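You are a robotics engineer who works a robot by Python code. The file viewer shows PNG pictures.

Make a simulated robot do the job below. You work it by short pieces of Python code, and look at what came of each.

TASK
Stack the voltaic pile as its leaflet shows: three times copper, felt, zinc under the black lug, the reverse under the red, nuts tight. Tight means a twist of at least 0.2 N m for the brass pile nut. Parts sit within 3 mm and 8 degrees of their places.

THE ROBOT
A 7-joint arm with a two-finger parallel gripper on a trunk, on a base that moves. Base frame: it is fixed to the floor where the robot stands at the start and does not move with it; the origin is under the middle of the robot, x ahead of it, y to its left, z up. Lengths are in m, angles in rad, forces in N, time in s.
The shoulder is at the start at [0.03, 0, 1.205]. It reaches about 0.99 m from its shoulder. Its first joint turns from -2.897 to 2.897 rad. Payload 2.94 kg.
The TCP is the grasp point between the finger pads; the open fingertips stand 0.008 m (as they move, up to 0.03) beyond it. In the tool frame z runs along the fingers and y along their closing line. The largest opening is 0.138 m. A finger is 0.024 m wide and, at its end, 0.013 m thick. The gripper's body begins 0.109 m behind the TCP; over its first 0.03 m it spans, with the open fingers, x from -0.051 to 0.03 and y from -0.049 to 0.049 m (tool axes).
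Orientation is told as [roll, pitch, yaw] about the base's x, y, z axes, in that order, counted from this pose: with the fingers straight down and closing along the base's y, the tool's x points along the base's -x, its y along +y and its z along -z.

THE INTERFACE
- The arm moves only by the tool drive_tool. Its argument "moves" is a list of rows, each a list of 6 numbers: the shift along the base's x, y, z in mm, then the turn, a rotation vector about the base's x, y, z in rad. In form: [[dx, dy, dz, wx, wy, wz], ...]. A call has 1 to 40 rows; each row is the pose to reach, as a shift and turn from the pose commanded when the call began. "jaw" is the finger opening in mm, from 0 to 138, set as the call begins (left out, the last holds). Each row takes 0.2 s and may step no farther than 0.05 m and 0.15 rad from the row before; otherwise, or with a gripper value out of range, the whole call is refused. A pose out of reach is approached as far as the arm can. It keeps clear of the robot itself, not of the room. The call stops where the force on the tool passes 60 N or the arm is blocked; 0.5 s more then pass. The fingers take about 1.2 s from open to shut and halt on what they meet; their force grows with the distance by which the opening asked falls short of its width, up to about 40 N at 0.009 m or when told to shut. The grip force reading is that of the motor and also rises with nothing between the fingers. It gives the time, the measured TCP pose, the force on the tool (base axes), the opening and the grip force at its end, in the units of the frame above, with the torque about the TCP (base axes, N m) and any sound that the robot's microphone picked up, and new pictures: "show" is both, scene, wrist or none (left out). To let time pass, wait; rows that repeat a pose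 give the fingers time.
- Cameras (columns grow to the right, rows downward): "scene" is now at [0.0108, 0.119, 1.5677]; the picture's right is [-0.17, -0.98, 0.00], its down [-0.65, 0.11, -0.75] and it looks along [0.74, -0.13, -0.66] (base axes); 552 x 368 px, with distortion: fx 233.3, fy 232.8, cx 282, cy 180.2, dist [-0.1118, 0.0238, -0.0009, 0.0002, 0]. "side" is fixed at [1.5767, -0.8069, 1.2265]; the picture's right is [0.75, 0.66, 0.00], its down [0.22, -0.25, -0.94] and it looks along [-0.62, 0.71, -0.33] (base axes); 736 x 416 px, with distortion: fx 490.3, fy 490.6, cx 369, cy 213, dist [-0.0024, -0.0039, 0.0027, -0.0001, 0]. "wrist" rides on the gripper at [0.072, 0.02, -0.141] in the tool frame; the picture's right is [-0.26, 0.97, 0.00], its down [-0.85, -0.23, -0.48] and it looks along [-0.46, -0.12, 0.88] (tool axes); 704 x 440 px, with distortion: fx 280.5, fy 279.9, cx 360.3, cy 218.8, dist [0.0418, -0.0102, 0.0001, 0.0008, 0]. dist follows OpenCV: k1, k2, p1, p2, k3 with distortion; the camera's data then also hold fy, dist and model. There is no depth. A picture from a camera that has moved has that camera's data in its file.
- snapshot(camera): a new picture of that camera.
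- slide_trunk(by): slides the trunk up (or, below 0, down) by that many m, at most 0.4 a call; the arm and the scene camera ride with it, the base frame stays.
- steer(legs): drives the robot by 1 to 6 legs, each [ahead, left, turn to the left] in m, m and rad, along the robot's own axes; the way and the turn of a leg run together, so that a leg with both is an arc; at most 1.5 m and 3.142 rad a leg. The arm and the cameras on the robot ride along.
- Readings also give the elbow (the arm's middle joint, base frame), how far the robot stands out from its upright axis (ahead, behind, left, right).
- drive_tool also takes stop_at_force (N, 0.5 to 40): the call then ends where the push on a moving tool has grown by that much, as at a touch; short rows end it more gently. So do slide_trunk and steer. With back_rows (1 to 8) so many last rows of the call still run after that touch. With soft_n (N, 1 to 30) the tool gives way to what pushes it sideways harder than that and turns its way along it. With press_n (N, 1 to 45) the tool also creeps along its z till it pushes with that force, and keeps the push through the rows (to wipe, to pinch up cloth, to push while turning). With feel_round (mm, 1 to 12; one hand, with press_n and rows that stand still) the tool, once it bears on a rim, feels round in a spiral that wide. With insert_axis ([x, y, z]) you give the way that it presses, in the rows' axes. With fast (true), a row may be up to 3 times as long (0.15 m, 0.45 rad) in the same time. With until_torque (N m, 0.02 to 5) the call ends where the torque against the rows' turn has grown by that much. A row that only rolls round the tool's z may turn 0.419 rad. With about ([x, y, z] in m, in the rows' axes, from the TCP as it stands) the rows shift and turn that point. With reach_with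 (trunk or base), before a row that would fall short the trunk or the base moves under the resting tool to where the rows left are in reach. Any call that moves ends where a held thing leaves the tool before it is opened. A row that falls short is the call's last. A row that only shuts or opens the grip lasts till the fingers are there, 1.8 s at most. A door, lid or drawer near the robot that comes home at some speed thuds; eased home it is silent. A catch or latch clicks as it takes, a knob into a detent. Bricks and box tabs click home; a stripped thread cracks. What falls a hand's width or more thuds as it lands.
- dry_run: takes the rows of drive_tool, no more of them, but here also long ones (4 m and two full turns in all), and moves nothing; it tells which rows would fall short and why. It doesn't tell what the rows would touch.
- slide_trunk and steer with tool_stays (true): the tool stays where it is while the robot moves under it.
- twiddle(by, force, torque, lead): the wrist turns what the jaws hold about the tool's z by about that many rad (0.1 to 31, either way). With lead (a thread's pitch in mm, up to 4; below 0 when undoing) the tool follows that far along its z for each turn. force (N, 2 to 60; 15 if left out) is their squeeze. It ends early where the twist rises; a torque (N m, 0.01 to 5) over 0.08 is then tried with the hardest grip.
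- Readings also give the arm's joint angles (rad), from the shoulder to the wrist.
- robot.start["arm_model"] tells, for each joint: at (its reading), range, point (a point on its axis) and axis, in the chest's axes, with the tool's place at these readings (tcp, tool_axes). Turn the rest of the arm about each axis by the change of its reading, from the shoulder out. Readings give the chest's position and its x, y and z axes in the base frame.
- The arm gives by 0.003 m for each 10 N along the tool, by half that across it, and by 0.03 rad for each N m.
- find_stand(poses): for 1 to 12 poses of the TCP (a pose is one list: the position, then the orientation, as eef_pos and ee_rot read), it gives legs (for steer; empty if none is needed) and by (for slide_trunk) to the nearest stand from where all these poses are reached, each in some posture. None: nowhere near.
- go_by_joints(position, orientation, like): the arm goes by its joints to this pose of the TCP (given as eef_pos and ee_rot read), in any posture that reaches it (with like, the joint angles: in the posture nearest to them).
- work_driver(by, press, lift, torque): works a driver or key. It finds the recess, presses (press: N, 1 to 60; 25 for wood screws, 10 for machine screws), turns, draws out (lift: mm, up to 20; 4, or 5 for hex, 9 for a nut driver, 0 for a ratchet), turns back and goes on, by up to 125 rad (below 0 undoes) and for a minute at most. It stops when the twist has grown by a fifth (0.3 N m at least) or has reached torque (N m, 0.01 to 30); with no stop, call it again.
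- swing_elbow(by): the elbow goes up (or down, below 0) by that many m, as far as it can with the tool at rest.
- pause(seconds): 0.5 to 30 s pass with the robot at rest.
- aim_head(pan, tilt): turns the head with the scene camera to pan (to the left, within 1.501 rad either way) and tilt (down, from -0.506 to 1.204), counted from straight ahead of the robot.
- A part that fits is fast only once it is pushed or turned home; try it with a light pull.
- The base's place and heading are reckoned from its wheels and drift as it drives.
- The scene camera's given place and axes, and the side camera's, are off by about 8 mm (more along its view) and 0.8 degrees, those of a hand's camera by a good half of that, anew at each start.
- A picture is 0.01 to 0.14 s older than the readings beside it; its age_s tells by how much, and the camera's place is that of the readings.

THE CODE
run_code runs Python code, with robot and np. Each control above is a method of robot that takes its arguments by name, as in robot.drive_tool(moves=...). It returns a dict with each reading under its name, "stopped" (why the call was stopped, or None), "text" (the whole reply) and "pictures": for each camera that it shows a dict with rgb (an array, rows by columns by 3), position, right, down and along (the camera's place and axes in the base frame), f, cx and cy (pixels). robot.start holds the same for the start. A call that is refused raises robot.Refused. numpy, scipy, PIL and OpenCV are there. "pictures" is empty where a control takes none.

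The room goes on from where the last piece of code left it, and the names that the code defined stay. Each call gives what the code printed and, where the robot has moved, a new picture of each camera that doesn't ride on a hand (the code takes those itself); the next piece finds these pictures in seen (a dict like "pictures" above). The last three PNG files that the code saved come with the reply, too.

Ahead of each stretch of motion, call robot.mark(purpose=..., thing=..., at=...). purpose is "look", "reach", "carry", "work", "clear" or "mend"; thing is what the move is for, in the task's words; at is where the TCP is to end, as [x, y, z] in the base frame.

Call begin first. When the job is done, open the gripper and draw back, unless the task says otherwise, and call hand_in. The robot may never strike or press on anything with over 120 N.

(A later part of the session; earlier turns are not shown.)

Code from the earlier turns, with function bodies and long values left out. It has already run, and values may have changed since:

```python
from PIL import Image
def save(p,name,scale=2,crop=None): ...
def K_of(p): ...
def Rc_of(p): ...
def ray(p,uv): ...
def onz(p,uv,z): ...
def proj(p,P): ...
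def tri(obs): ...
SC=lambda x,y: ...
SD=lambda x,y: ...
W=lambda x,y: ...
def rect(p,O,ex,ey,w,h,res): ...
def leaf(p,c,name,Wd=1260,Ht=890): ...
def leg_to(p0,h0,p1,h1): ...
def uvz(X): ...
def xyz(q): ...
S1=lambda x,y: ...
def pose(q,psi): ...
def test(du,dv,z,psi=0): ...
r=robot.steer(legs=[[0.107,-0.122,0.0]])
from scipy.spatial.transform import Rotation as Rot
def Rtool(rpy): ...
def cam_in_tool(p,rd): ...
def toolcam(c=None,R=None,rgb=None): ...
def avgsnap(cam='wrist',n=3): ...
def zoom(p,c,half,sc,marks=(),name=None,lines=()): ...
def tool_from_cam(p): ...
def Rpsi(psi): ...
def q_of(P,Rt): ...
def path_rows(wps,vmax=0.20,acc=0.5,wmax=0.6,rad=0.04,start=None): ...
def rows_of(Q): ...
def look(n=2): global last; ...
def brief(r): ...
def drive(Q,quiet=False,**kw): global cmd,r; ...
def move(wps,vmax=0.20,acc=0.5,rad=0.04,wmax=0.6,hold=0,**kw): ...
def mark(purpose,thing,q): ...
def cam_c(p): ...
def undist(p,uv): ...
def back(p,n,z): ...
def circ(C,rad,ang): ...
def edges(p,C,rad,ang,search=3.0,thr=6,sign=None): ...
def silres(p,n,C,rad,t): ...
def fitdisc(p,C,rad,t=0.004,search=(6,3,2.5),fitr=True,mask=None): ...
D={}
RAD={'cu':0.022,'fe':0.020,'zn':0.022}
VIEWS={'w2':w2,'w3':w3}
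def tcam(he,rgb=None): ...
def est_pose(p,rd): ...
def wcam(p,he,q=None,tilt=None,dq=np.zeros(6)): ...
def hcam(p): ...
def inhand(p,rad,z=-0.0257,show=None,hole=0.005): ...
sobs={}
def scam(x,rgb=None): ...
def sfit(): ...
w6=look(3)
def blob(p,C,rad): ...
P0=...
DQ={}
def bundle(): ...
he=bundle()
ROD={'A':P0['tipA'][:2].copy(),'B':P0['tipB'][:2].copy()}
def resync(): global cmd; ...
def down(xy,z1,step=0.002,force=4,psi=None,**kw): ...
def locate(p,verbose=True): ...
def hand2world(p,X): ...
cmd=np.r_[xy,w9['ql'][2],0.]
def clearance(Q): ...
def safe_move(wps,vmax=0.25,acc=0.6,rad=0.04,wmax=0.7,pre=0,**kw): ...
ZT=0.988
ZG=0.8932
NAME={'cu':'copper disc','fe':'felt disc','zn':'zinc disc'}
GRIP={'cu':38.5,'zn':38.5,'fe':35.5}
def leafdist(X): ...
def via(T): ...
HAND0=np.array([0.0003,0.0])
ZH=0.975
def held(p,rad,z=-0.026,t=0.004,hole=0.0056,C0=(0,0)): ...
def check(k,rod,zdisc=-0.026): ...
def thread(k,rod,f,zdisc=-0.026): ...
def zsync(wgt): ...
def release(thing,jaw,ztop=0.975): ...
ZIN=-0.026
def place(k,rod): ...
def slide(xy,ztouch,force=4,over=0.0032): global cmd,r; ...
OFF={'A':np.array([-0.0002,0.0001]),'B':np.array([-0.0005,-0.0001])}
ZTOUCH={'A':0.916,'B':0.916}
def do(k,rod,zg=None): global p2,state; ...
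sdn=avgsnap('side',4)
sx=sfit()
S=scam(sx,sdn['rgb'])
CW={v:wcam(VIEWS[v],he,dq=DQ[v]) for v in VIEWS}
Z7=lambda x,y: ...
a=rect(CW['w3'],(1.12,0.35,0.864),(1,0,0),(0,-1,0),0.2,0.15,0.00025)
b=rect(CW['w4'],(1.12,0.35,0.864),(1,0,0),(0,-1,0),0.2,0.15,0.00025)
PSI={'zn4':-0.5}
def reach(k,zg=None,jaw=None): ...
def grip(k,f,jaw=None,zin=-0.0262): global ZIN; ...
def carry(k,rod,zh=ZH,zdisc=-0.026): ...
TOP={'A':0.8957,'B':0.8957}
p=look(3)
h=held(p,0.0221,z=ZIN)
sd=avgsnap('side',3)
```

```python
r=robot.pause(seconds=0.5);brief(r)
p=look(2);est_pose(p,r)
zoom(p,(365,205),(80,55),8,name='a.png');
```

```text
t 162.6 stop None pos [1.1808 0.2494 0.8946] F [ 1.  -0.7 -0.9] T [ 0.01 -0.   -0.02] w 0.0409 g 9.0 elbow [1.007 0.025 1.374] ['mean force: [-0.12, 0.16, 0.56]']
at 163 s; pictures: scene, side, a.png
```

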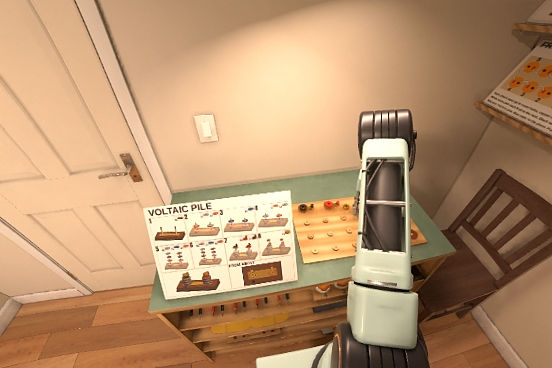

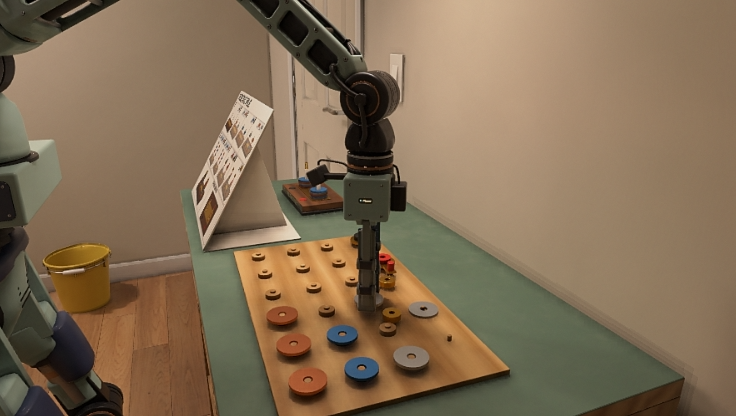

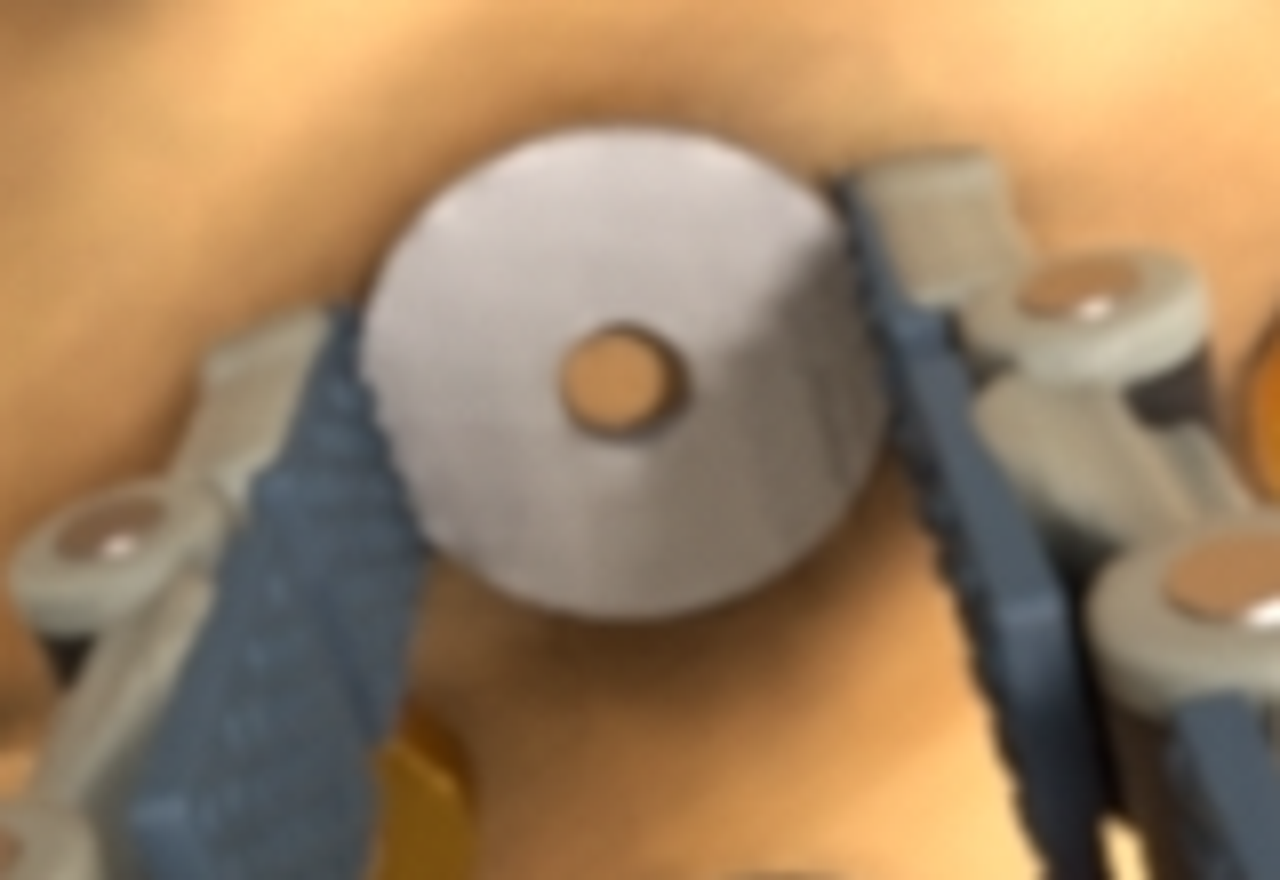

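```python
mark('mend','zinc disc, weakly gripped',(cmd[0],cmd[1],cmd[2]-0.0017))
q=cmd.copy();q[2]-=0.0017
drive([cmd,q],jaw=48)
drive([cmd],jaw=38.5)
p=look(2);est_pose(p,r);ZIN=D['zn4'][2]-p['qe'][2];print(ZIN)
zoom(p,(365,205),(80,55),8,name='a.png');
```

```text
t 163.5 stop None pos [1.1806 0.2482 0.8934] F [ 0.2  0.7 -0.1] T [-0.01 -0.04  0.03] w 0.0482 g 0.1 elbow [1.009 0.025 1.37 ] []
t 164.1 stop None pos [1.1807 0.2484 0.8935] F [ 0.  -1.3 -0.9] T [ 0.    0.01 -0.03] w 0.0406 g 7.6 elbow [1.009 0.025 1.37 ] ['mean force: [-0.12, -0.56, -0.09]']
-0.025499877027180373
at 164 s; pictures: scene, side, a.png
```

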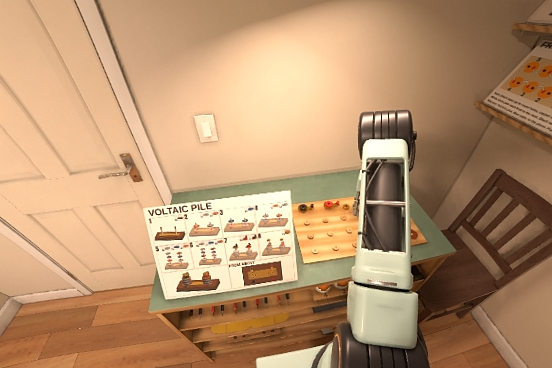

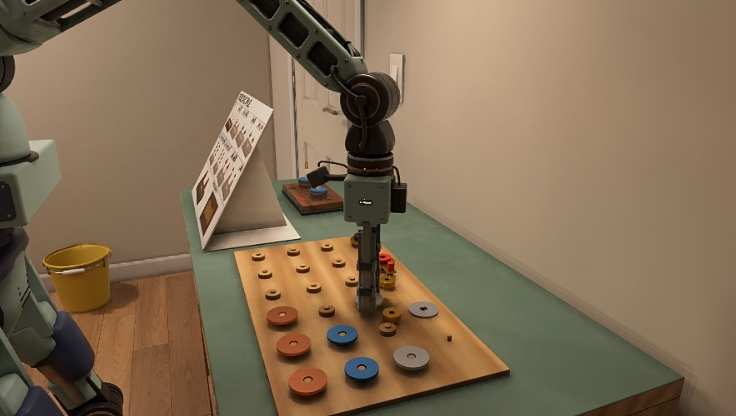

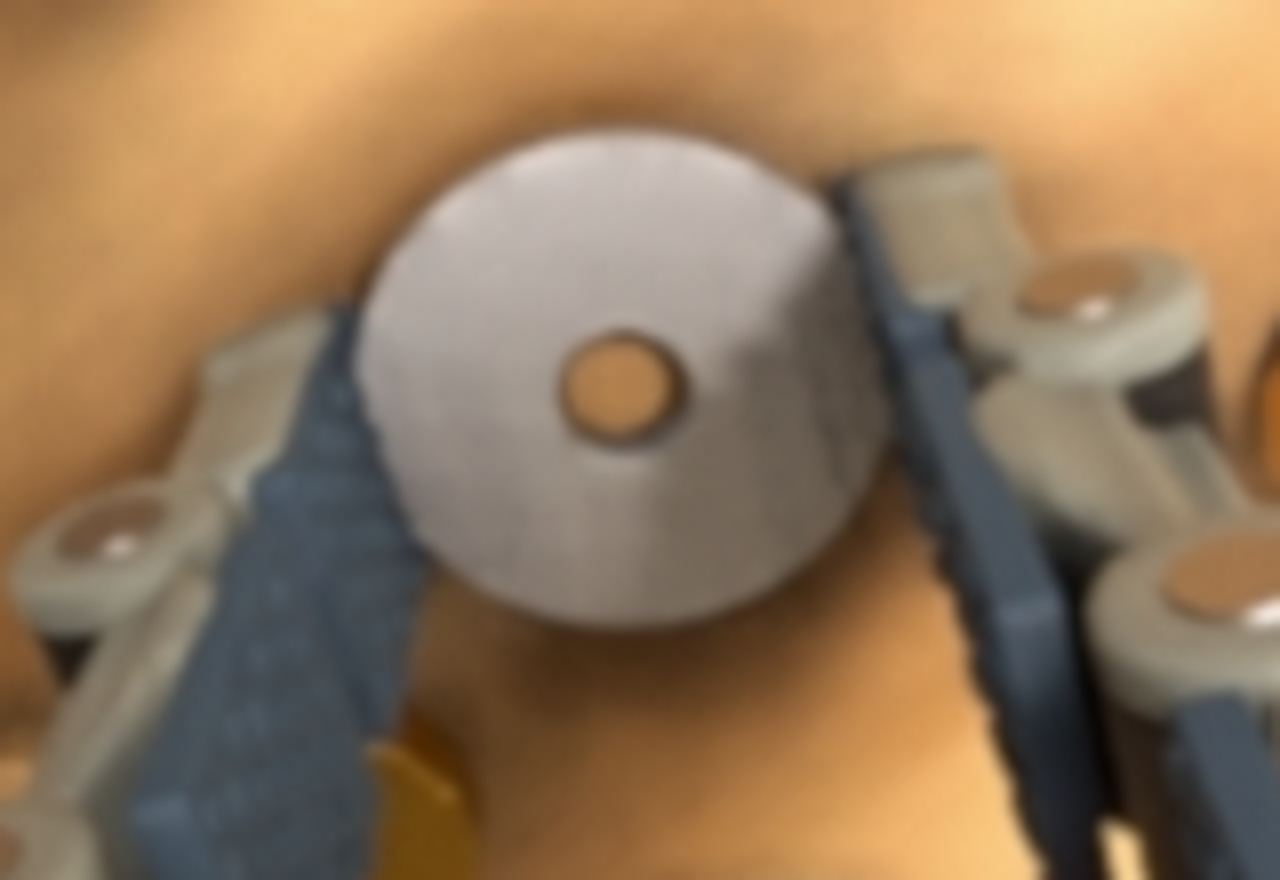

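```python
mark('carry','zinc disc to the rod at the black dot',(*ROD['A'],0.926))
drive([cmd],jaw=35.0)
assert r['grip_force']>14
ZTOUCH['A']=TOP['A']+0.0295
p2,ok=place('zn4','A');state=['zn4','A'];TOP['A']+=0.004;print(ok)
```

```text
t 164.7 stop None pos [1.1807 0.2484 0.8935] F [-0.3 -0.1  0. ] T [ 0.04  0.02 -0.01] w 0.0406 g 18.1 elbow [1.009 0.025 1.37 ] ['mean force: [0.09, -0.26, -0.32]']
t 168.4 stop None pos [0.5783 0.3121 0.9755] F [-0.2  0.9 -0.5] T [-0.01 -0.02 -0.02] w 0.0406 g 18.6 elbow [0.72  0.004 1.354] []
locate n 2 dq [ 0.36  0.24  0.14  0.07 -0.12 -0.98] q-cmd [ 0.23 -0.27  0.58 -2.15]
inhand [0.45 0.82] 0.88 rod-disc mm [-0.5  -0.56]
locate n 2 dq [ 0.15 -0.16  0.09 -0.08  0.01 -1.41] q-cmd [ 0.12 -0.39 -1.05 -2.11]
inhand [0.46 0.88] 0.93 rod-disc mm [-0.27  0.31]
slide: t 173.4 stopped z 0.9254 cmd 0.9247 expected 0.9252 F [-0.   0.4  0.2] w 0.0406 xy-cmd [0.31 0.38]
True
at 173 s; pictures: scene, side, zn4.png
```

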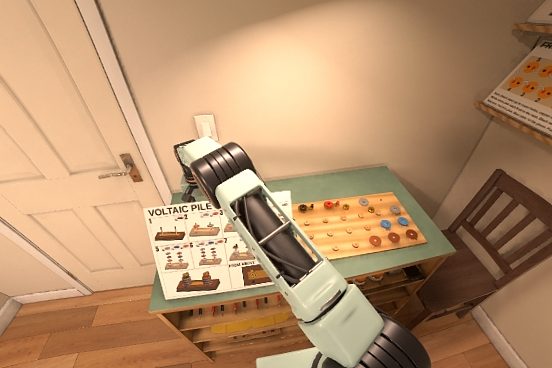

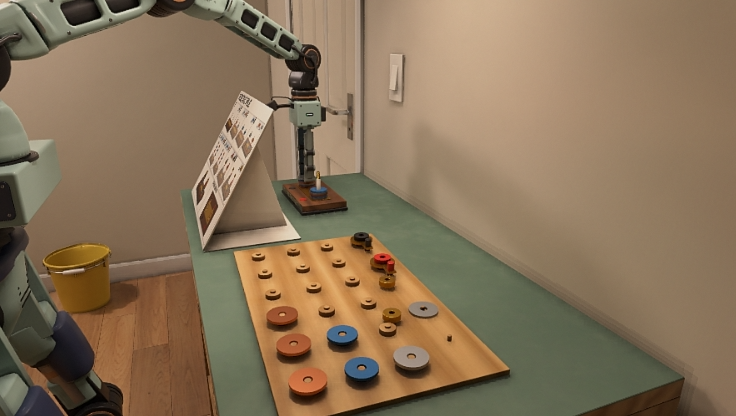

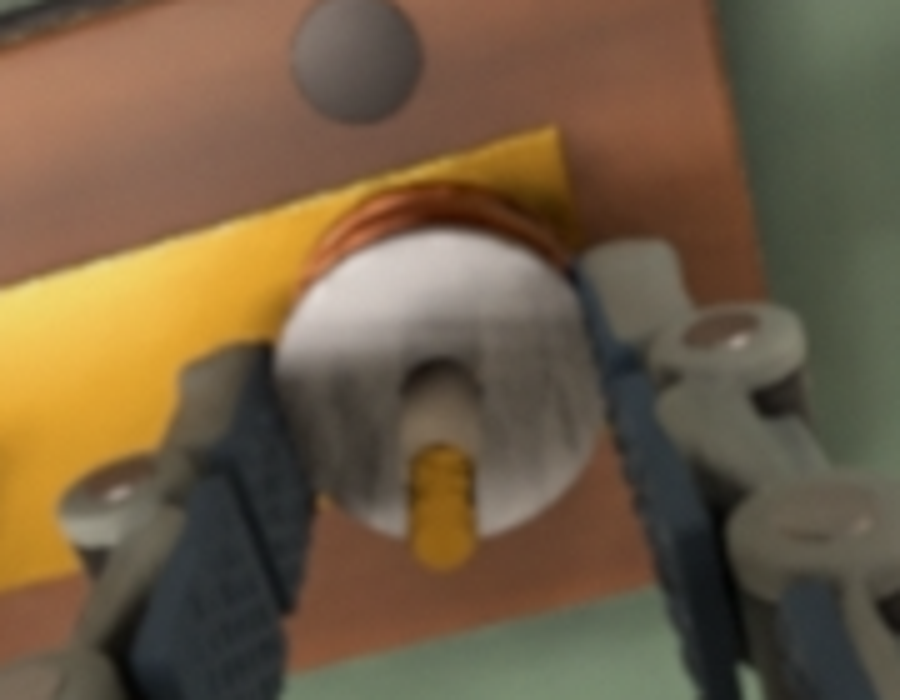

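```python
def grip(k,f,jaw=None,zin=-0.0262,dz=True):
    global ZIN
    d=f['C']-np.r_[HAND0,zin]
    assert np.abs(d).max()<0.004 and f['frac']>0.6,(d,f['frac'])
    if not dz: d[2]=0
    q=cmd.copy();q[:3]+=Rot.from_euler('z',cmd[3]).apply(d)*0.7
    jaw=GRIP[k[:2]] if jaw is None else jaw
    drive([q,q,q],jaw=jaw,quiet=True)
    if 4<r['grip_force']<12: drive([q],jaw=jaw-3.5,quiet=True)
    p=look(1);est_pose(p,r);ZIN=D[k][2]-p['qe'][2];ZIN=0.7*ZIN+0.3*zin
    print('grip w',r['width'],'N',r['grip_force'],'zin',round(ZIN,4),'F',uvz(r['wrist_force']).round(1))
    assert r['grip_force']>12 and abs(r['width']-2*RAD[k[:2]])<0.004
do('cu4','B')
do('cu5','A')
do('zn6','B')
```

```text
t 178.7 stop None pos [1.1771 0.1179 0.8931] F [-0.2  0.7  0.2] T [-0.    0.01  0.01] w 0.0536 g 0.1 elbow [ 1.032 -0.039  1.446] []
cu4 off mm [  1.89   0.37 -26.64] r 22.57 0.62 z 0.8933
grip w 0.044 N 19.4 zin -0.0268 F [-0.6  0.6  0.4]
t 183.0 stop None pos [0.6818 0.3152 0.9757] F [-1.1  0.2 -1. ] T [-0.02 -0.01 -0.01] w 0.044 g 19.6 elbow [0.771 0.007 1.396] []
locate n 2 dq [ 0.46 -0.56  0.07 -0.24 -0.05 -0.88] q-cmd [-0.82 -0.36  0.27 -1.88]
inhand [0.28 1.41] 0.89 rod-disc mm [ 0.43 -1.05]
locate n 2 dq [-0.52 -0.27  0.35 -0.18  0.43 -0.68] q-cmd [-0.81 -0.52 -0.09 -0.74]
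inhand [0.41 1.5 ] 0.93 rod-disc mm [0.24 0.43]
slide: t 187.3 ran out z 0.9255 cmd 0.9242 expected 0.926 F [ 0.9 -0.2 -0.2] w 0.044 xy-cmd [-1.11 -0.08]
t 192.5 stop None pos [1.2555 0.1182 0.8928] F [ 0.4  0.3 -0.5] T [-0.02 -0.01 -0.03] w 0.0542 g 0.2 elbow [ 1.07  -0.043  1.418] []
cu5 off mm [  0.35   0.54 -25.92] r 22.12 0.91 z 0.8925
grip w 0.044 N 19.4 zin -0.0261 F [0.1 0.6 0.5]
t 197.6 stop None pos [0.5777 0.3131 0.9742] F [-0.4  0.3 -0.2] T [-0.01  0.03  0.01] w 0.044 g 19.7 elbow [0.724 0.009 1.35 ] []
locate n 2 dq [ 0.35 -0.46 -0.17 -0.15  0.08 -1.24] q-cmd [-0.98 -0.26 -0.73 -0.31]
inhand [0.25 0.57] 0.88 rod-disc mm [ 0.85 -0.17]
locate n 2 dq [ 0.16  0.63  0.06  0.2   0.04 -0.99] q-cmd [ 0.5   0.07 -0.27 -0.49]
inhand [0.36 0.71] 0.79 rod-disc mm [-0.8  -0.12]
slide: t 201.9 ran out z 0.929 cmd 0.9282 expected 0.93 F [0.4 2.8 0.7] w 0.044 xy-cmd [0.6  0.15]
t 207.5 stop None pos [1.3327 0.247  0.893 ] F [-0.2  0.2 -0.2] T [-0.04  0.03  0.  ] w 0.0538 g 0.0 elbow [1.109 0.002 1.286] []
zn6 off mm [  1.24  -1.3  -25.8 ] r 22.18 0.98 z 0.8928
grip w 0.0442 N 19.5 zin -0.027 F [-0.  -0.4  1. ]
t 212.2 stop None pos [0.6805 0.3134 0.9756] F [ 0.   0.4 -0.2] T [-0.   -0.01  0.03] w 0.0442 g 19.0 elbow [0.772 0.004 1.395] []
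locate n 2 dq [ 0.29  0.32 -0.36  0.21 -0.2  -1.24] q-cmd [-1.52  0.75  1.03  0.05]
inhand [ 0.47 -0.21] 0.91 rod-disc mm [ 0.89 -0.67]
locate n 2 dq [-0.42  0.14  0.    0.05  0.23 -0.97] q-cmd [ 0.03 -0.77  0.11 -0.46]
inhand [ 0.45 -0.14] 0.86 rod-disc mm [-0.46  0.58]
slide: t 216.9 stopped z 0.9308 cmd 0.9307 expected 0.93 F [-0.6 -0.3  1.7] w 0.0442 xy-cmd [-0.45  0.22]
at 217 s; pictures: scene, side, cu4.png, cu5.png, zn6.png
```

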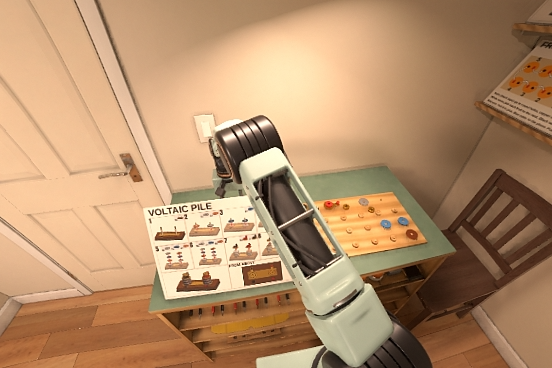

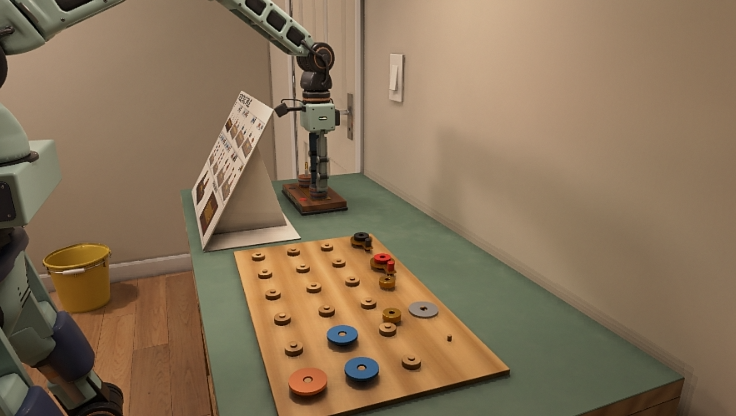

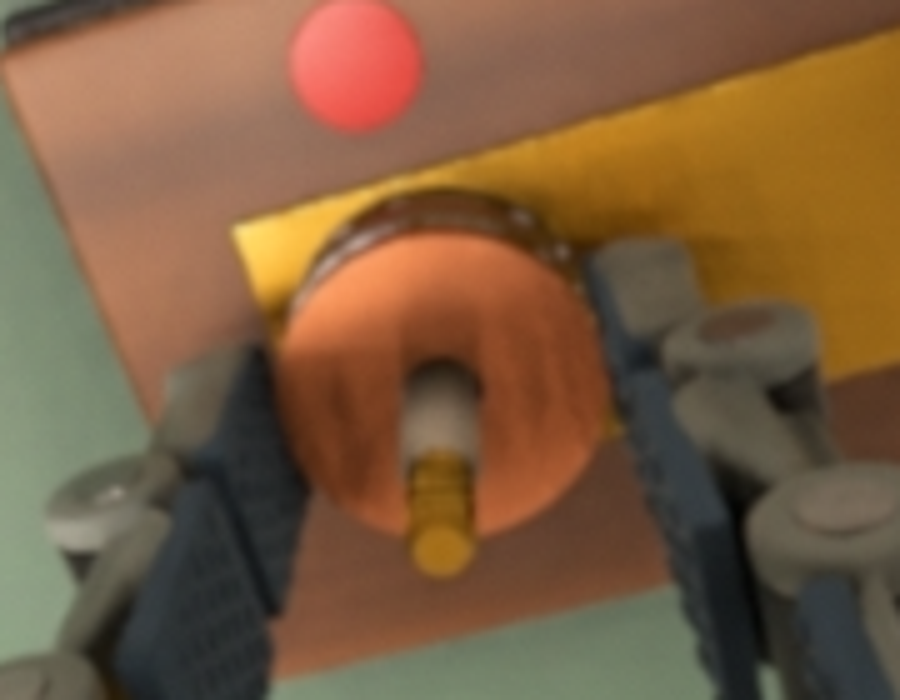

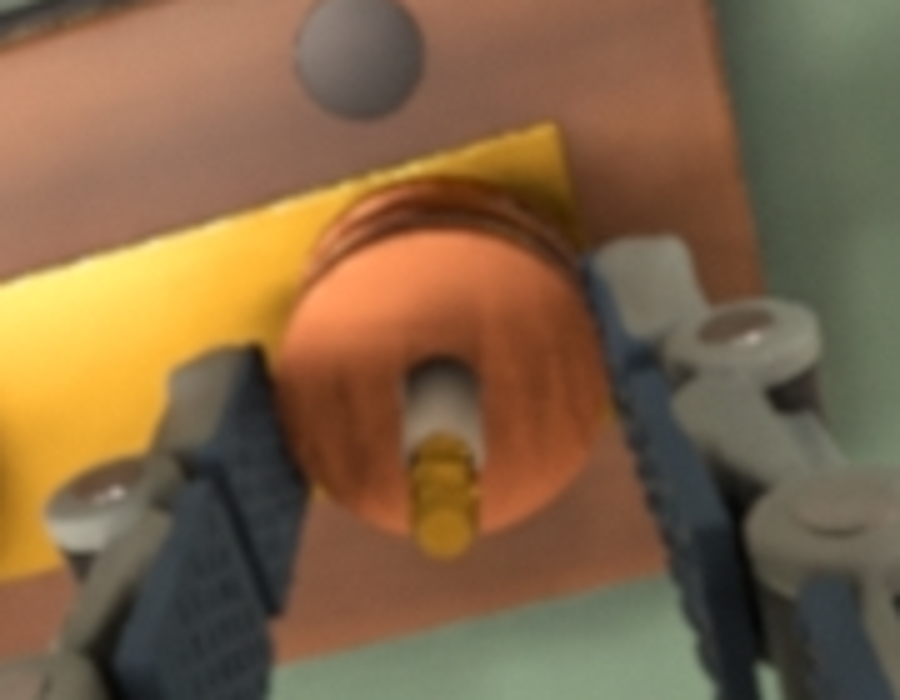

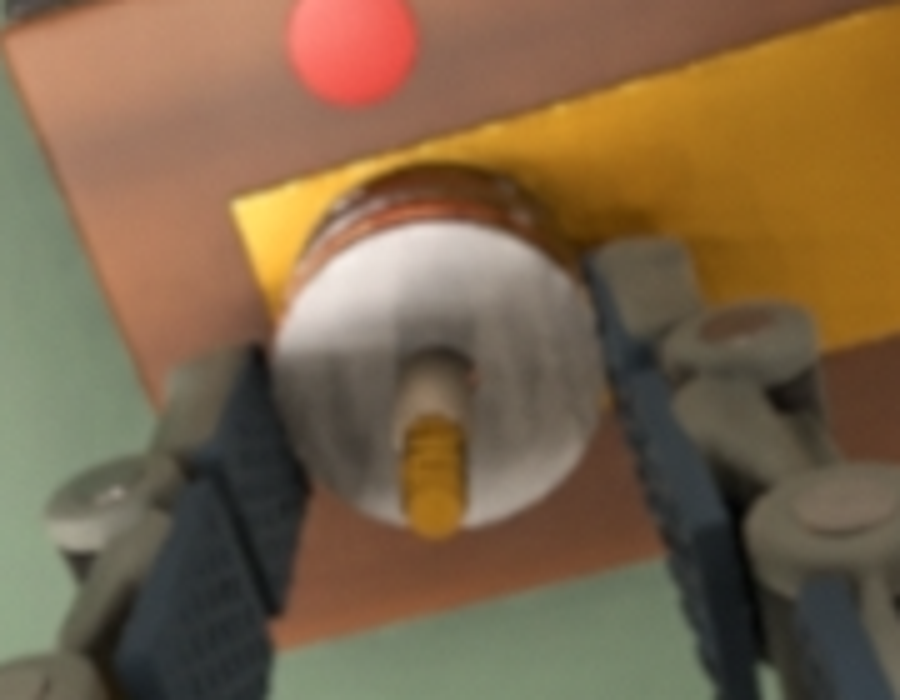

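```python
do('fe5','A')
do('fe6','B')
```

```text
t 222.0 stop None pos [1.2564 0.1807 0.8921] F [ 0.3 -0.2 -0.4] T [-0.02  0.02 -0.02] w 0.0539 g 0.1 elbow [ 1.066 -0.018  1.385] []
fe5 off mm [  0.02   2.11 -25.35] r 20.4 0.97 z 0.892
grip w 0.0408 N 19.7 zin -0.0261 F [-0.6 -0.6  0. ]
t 226.6 stop None pos [0.5767 0.3102 0.9744] F [ 0.3  0.4 -0.3] T [-0.    0.02 -0.02] w 0.0408 g 19.6 elbow [0.724 0.008 1.35 ] []
locate n 2 dq [ 0.53  0.43  0.18  0.13 -0.16 -1.33] q-cmd [-1.75 -0.32 -1.62 -0.13]
inhand [0.47 1.74] 0.98 rod-disc mm [ 1.4  -1.35]
locate n 2 dq [ 0.59  0.23  0.05  0.07 -0.12 -0.66] q-cmd [-0.5  -0.45 -0.75 -0.25]
inhand [0.54 1.73] 0.88 rod-disc mm [0.27 0.52]
slide: t 231.0 stopped z 0.9352 cmd 0.9354 expected 0.934 F [-0.   0.7  0.6] w 0.0408 xy-cmd [-0.02  0.02]
t 236.8 stop None pos [1.3311 0.1799 0.8934] F [-0.1  0.  -0.2] T [-0.01 -0.02 -0.03] w 0.0539 g 0.0 elbow [ 1.109 -0.026  1.346] []
fe6 off mm [  1.4    0.77 -26.4 ] r 20.39 1.0 z 0.893
grip w 0.0409 N 19.8 zin -0.0272 F [ 0.4 -0.1 -1. ]
t 241.8 stop None pos [0.6807 0.3139 0.9748] F [ 0.4  0.5 -0.1] T [ 0.   -0.01  0.01] w 0.0409 g 18.9 elbow [0.772 0.008 1.397] []
locate n 2 dq [-0.14  0.22  0.24  0.03  0.25 -1.08] q-cmd [-1.86 -0.12  0.27 -0.5 ]
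inhand [0.26 1.14] 0.96 rod-disc mm [ 1.45 -1.04]
locate n 2 dq [ 0.19  0.2   0.72 -0.09  0.29 -0.29] q-cmd [-0.74 -0.02  0.57 -0.59]
inhand [0.4  1.24] 0.88 rod-disc mm [ 0.15 -0.12]
slide: t 246.3 stopped z 0.9354 cmd 0.9356 expected 0.934 F [0.3 1.2 1.4] w 0.0409 xy-cmd [-0.5  -0.12]
at 246 s; pictures: scene, side, fe5.png, fe6.png
```

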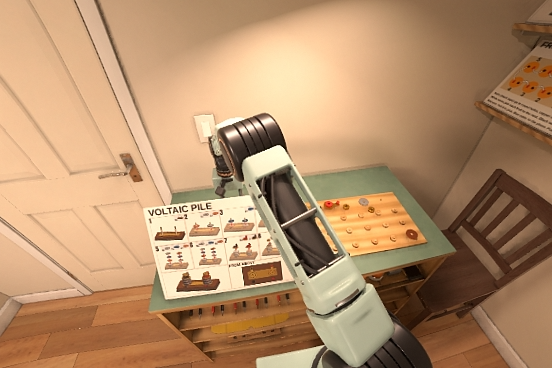

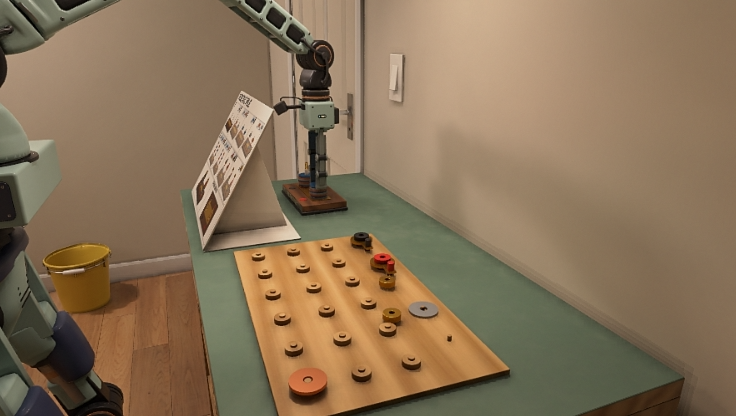

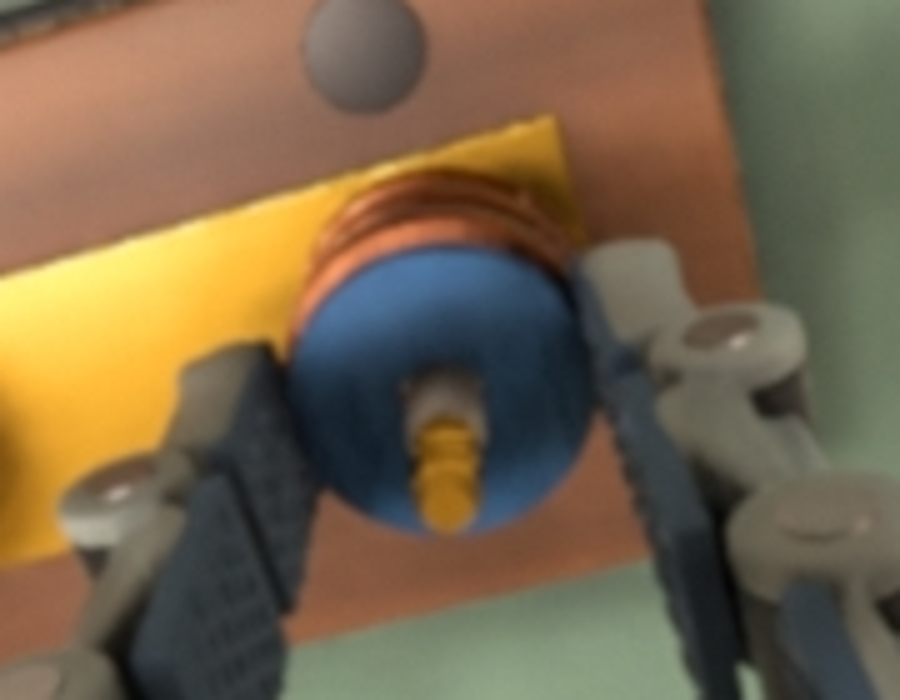

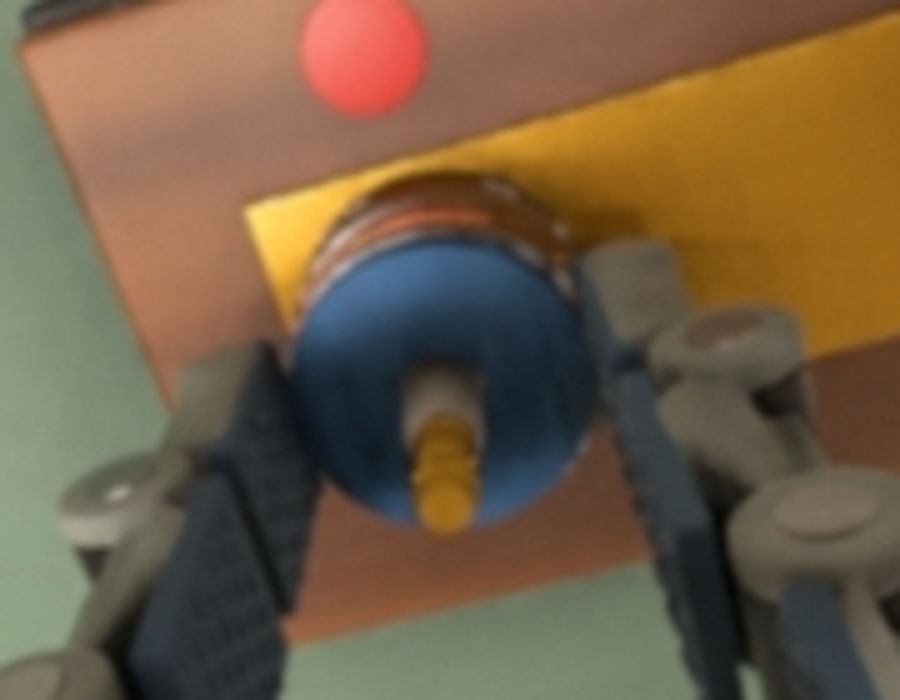

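```python
TOP={'A':0.908,'B':0.908}
D['zn5']=np.array([1.2251,0.3178,0.8583])
release('felt disc on the red-dot rod',54)
p,f=reach('zn5',zg=0.889)
zoom(p,(365,205),(80,55),8,name='a.png',lines=[f['e']])
save(p,'c.png',2);w10=p
```

```text
t 251.3 stop None pos [1.2248 0.3169 0.8893] F [0.8 0.4 0.6] T [-0.02 -0.02 -0.02] w 0.054 g 0.0 elbow [1.056 0.037 1.286] []
zn5 off mm [  0.85   3.41 -30.39] r 21.77 0.91 z 0.8887
at 251 s; pictures: scene, side, a.png, c.png
```

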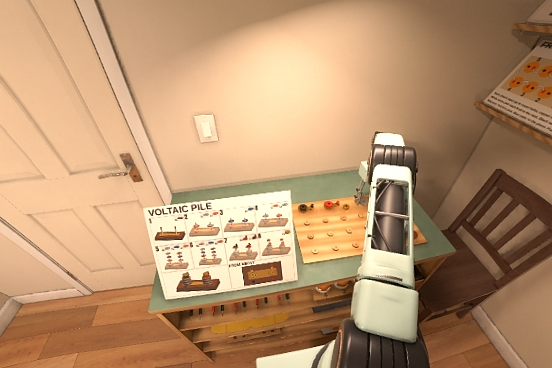

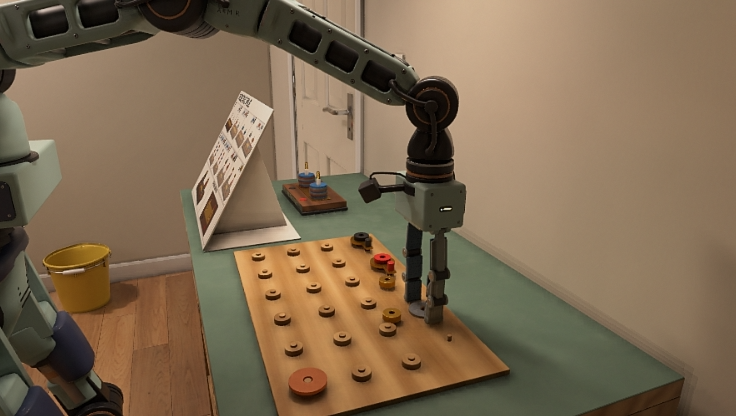

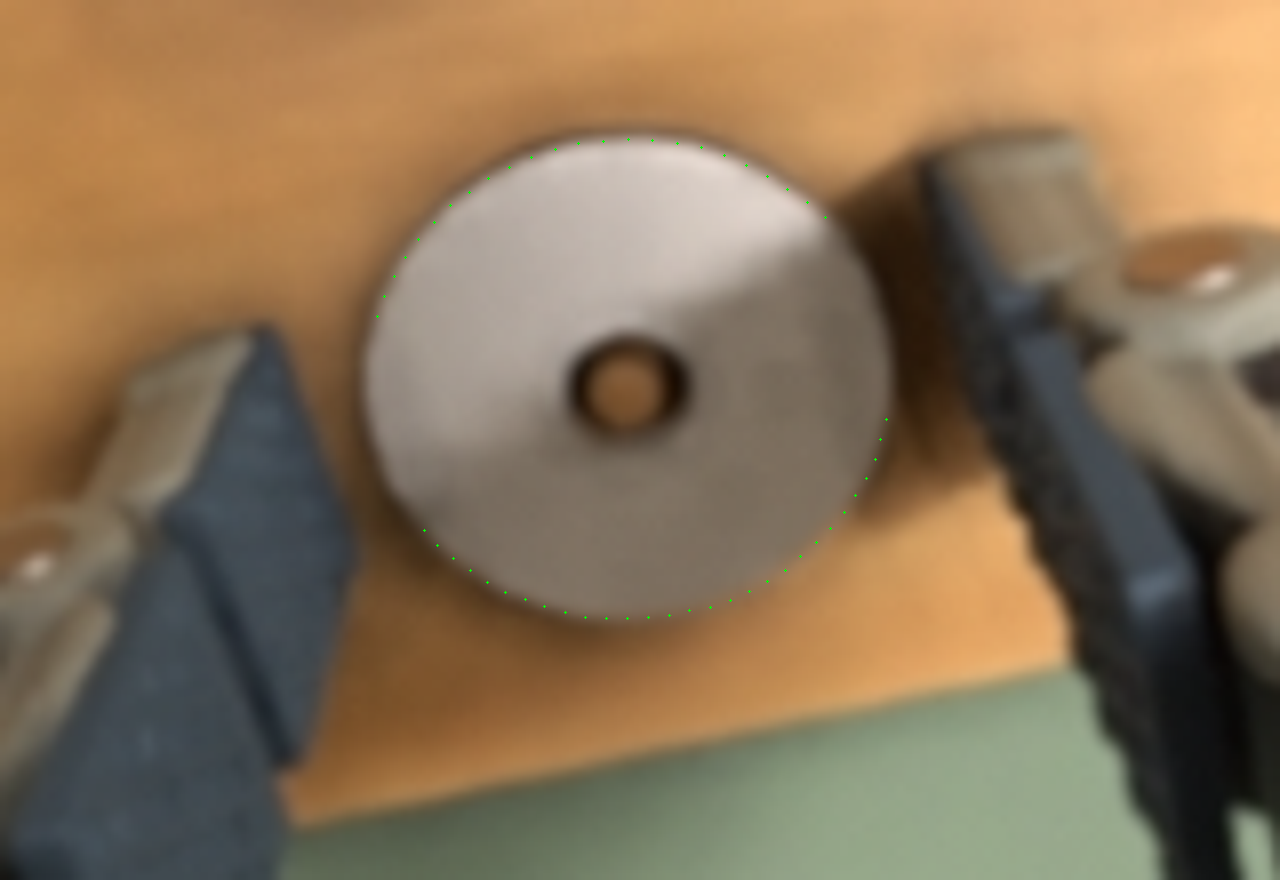

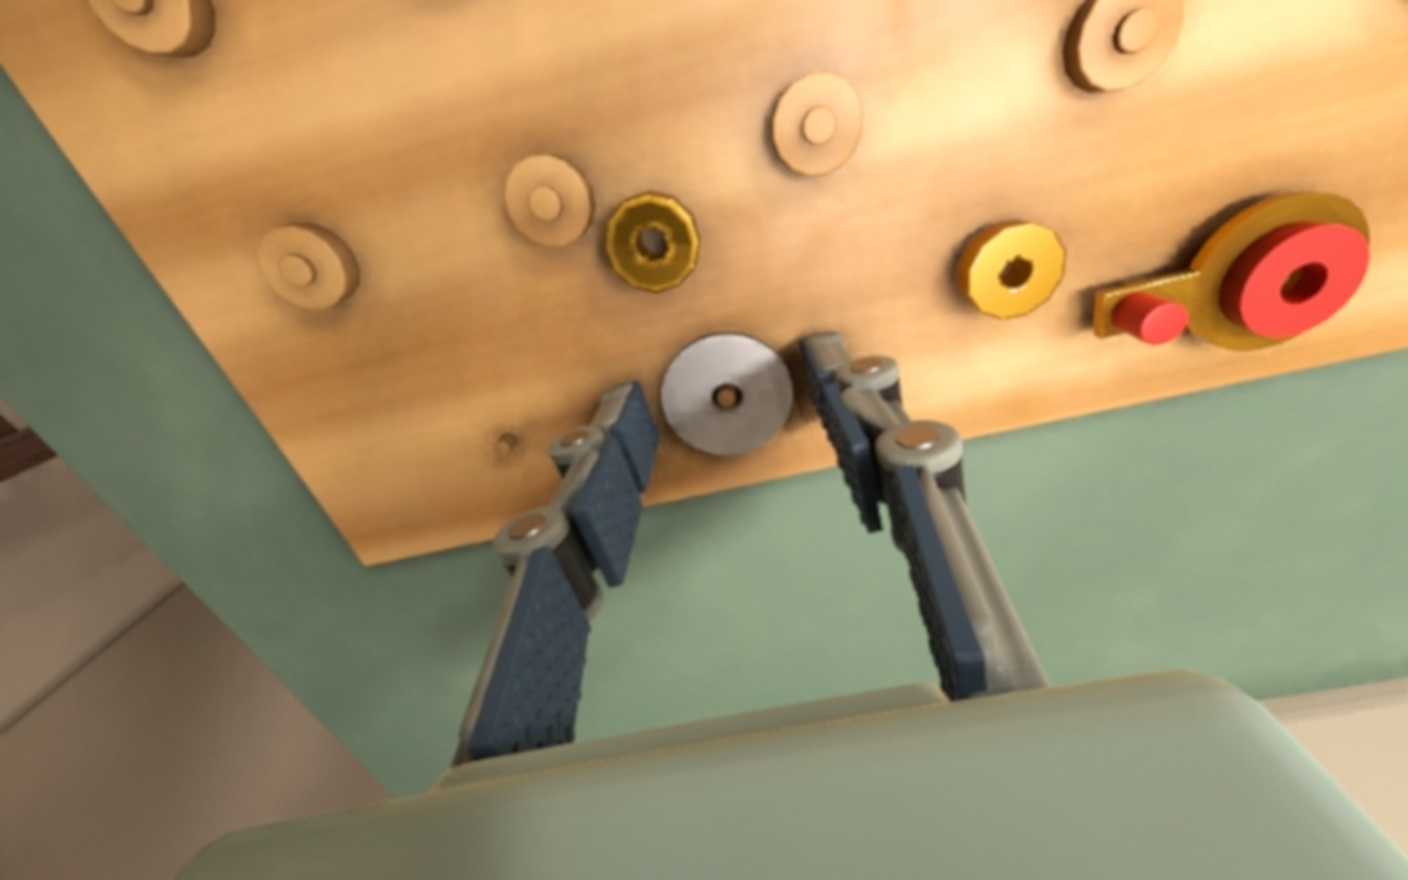

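```python
f0=fitdisc(hcam(p),f['C'],0.0221,t=0,search=(3,2));print(f0['C'],f0['r'],f0['frac'])
q=cmd.copy();q[:2]+=(f0['C'][:2]-HAND0)*0.85;z0=p['qe'][2];c2=cmd[2]
q1=q.copy();q1[2]=c2-0.0015;q2=q.copy();q2[2]=c2+(0.8857-z0)
drive([q1,q2],stop_at_force=3)
if r['stopped']: zsync(1.0)
drive([cmd],jaw=36.5)
p=look(2);est_pose(p,r);ZIN=D['zn5'][2]-p['qe'][2];print('zin',ZIN)
h=held(p,0.0221,z=ZIN);print(h['C'],h['frac'])
zoom(p,(365,205),(80,55),8,name='a.png',lines=[h['e']])
assert r['grip_force']>12 and r['width']>0.04 and ZIN>-0.029
ZTOUCH['A']=TOP['A']+0.031
p2,ok=place('zn5','A');state=['zn5','A'];TOP['A']+=0.004;print(ok)
```

```text
[ 0.0006  0.0028 -0.0304] 0.02226676518212939 1.0
STOPPED t: 252.4
eef_pos: [1.2367, -0.2756, 0.8881]
ee_rot: [0.0, 0.003, 1.095]
wrist_force: [-0.7, 0.8, 0.1]
torque: [0.0, -0.04, 0.0]
width: 0.054
grip_force: 0.2
joint angles: [0.468, 1.269, -0.108, 0.756, 0.115, 1.122, -0.553]
elbow: [0.954, -0.4481, 1.2801]
joints allow a turn about the tool's z of: [3.84, -2.618]
trunk travel left (down, up): [-0.426, 0.027]
robot x, y, heading: [0.6525, -0.6783, 1.094]
stands out: [0.678, 0.283, 0.283, 0.381]
chest position: [0.6522, -0.6807, 1.2045]
chest axes: [[0.4595, 0.8882, 0.0], [-0.8882, 0.4595, 0.0], [0.0, 0.0, 1.0]]
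head pan, tilt: [-0.175, 0.716]
stopped in row 2: the force on the tool changed by as much as was asked; the commanded pose now lies on the row's line, as far along as the tool got
t 253.3 stop None pos [1.226  0.3205 0.8885] F [ 0.9 -0.6  1.1] T [-0.   -0.06  0.01] w 0.0405 g 16.4 elbow [1.053 0.038 1.28 ] ['mean force: [-0.12, 0.21, 0.68]']
zin -0.029240371423189804
[ 0.0004 -0.0003 -0.0292] 0.9821428571428571
Traceback (most recent call last):
  File "code47", line 11, in <module>
    assert r['grip_force']>12 and r['width']>0.04 and ZIN>-0.029
           ^^^^^^^^^^^^^^^^^^^^^^^^^^^^^^^^^^^^^^^^^^^^^^^^^^^^^
AssertionError
at 253 s; pictures: scene, side, a.png
```

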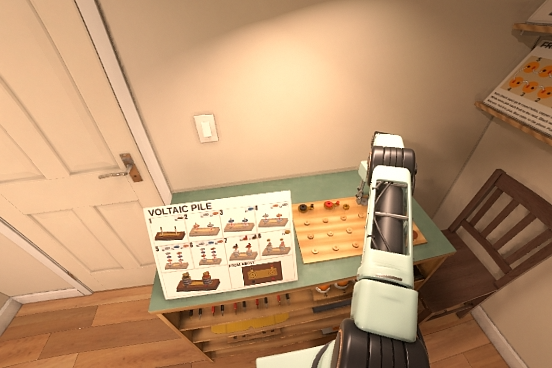

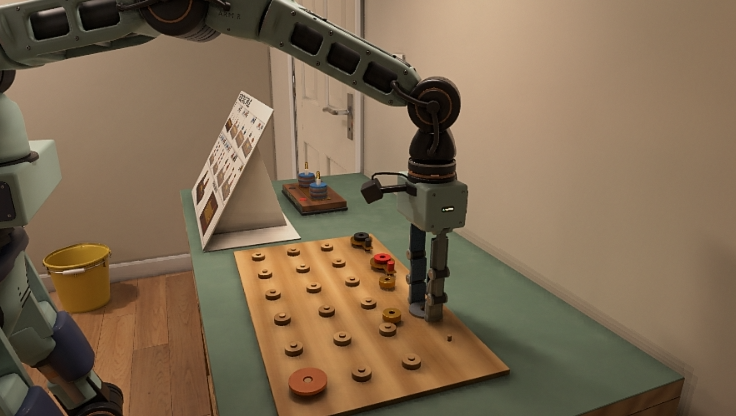

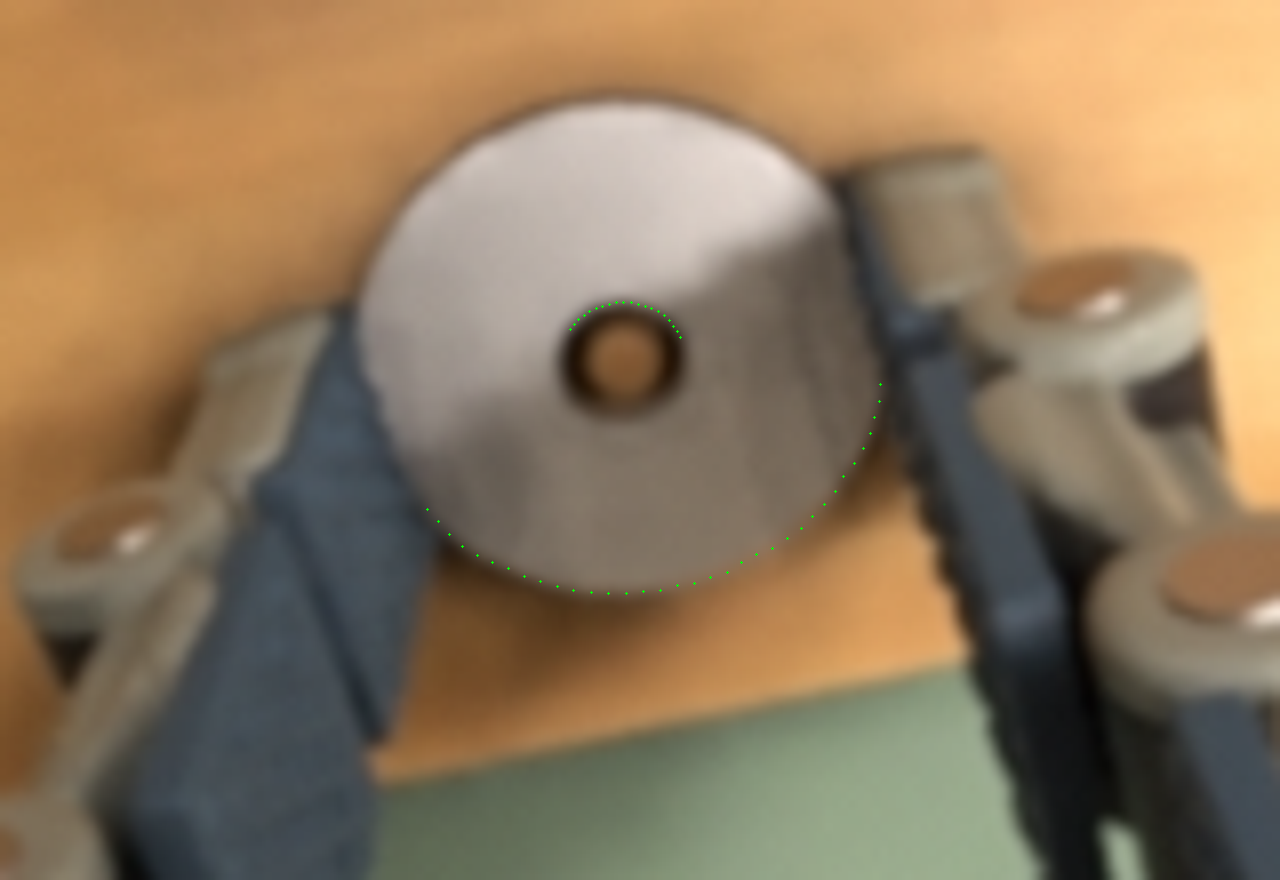

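```python
ZIN=-0.0277
ZTOUCH['A']=TOP['A']+0.0312
p2,ok=place('zn5','A');state=['zn5','A'];TOP['A']+=0.004;assert ok
do('cu6','B')
```

```text
t 257.1 stop None pos [0.5789 0.3146 0.9759] F [ 0.4  0.  -0.9] T [-0.   -0.01  0.02] w 0.0405 g 16.0 elbow [0.729 0.013 1.351] []
locate n 2 dq [ 0.19  0.09 -0.16  0.07  0.13 -0.89] q-cmd [ 0.    1.74 -0.35 -1.04]
inhand [ 0.41 -1.19] 0.88 rod-disc mm [-0.27 -0.36]
locate n 2 dq [ 0.12  0.82 -0.41  0.38  0.35 -0.53] q-cmd [ 0.31  1.09  0.42 -0.25]
inhand [ 0.22 -1.27] 0.91 rod-disc mm [-0.28 -0.83]
slide: t 261.0 ran out z 0.9392 cmd 0.9374 expected 0.9392 F [0.3 0.9 2.1] w 0.0405 xy-cmd [0.08 0.43]
t 266.9 stop None pos [1.3271 0.1147 0.8929] F [-0.5 -0.7  0.7] T [ 0.03 -0.01 -0.02] w 0.0539 g 0.0 elbow [ 1.117 -0.058  1.384] []
cu6 off mm [  2.33   1.56 -25.63] r 22.14 0.93 z 0.8922
grip w 0.0439 N 19.9 zin -0.0264 F [0.6 0.9 1.1]
t 271.6 stop None pos [0.6808 0.3132 0.9745] F [-0.2 -0.1 -0.8] T [-0.03 -0.   -0.01] w 0.0439 g 19.5 elbow [0.775 0.009 1.397] []
locate n 2 dq [ 0.39 -0.    0.29 -0.07  0.03 -0.6 ] q-cmd [-1.16 -0.82 -0.3  -0.39]
inhand [ 0.42 -0.28] 0.89 rod-disc mm [0.6  1.04]
locate n 2 dq [ 0.88 -0.06  0.06 -0.04 -0.19 -0.91] q-cmd [-0.27 -0.44 -0.68 -0.  ]
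inhand [ 0.33 -0.26] 0.86 rod-disc mm [-0.08  0.4 ]
slide: t 275.7 ran out z 0.9372 cmd 0.9365 expected 0.9383 F [-0.9 -0.2  0.6] w 0.0439 xy-cmd [ 0.2  -0.16]
at 276 s; pictures: scene, side, zn5.png, cu6.png
```

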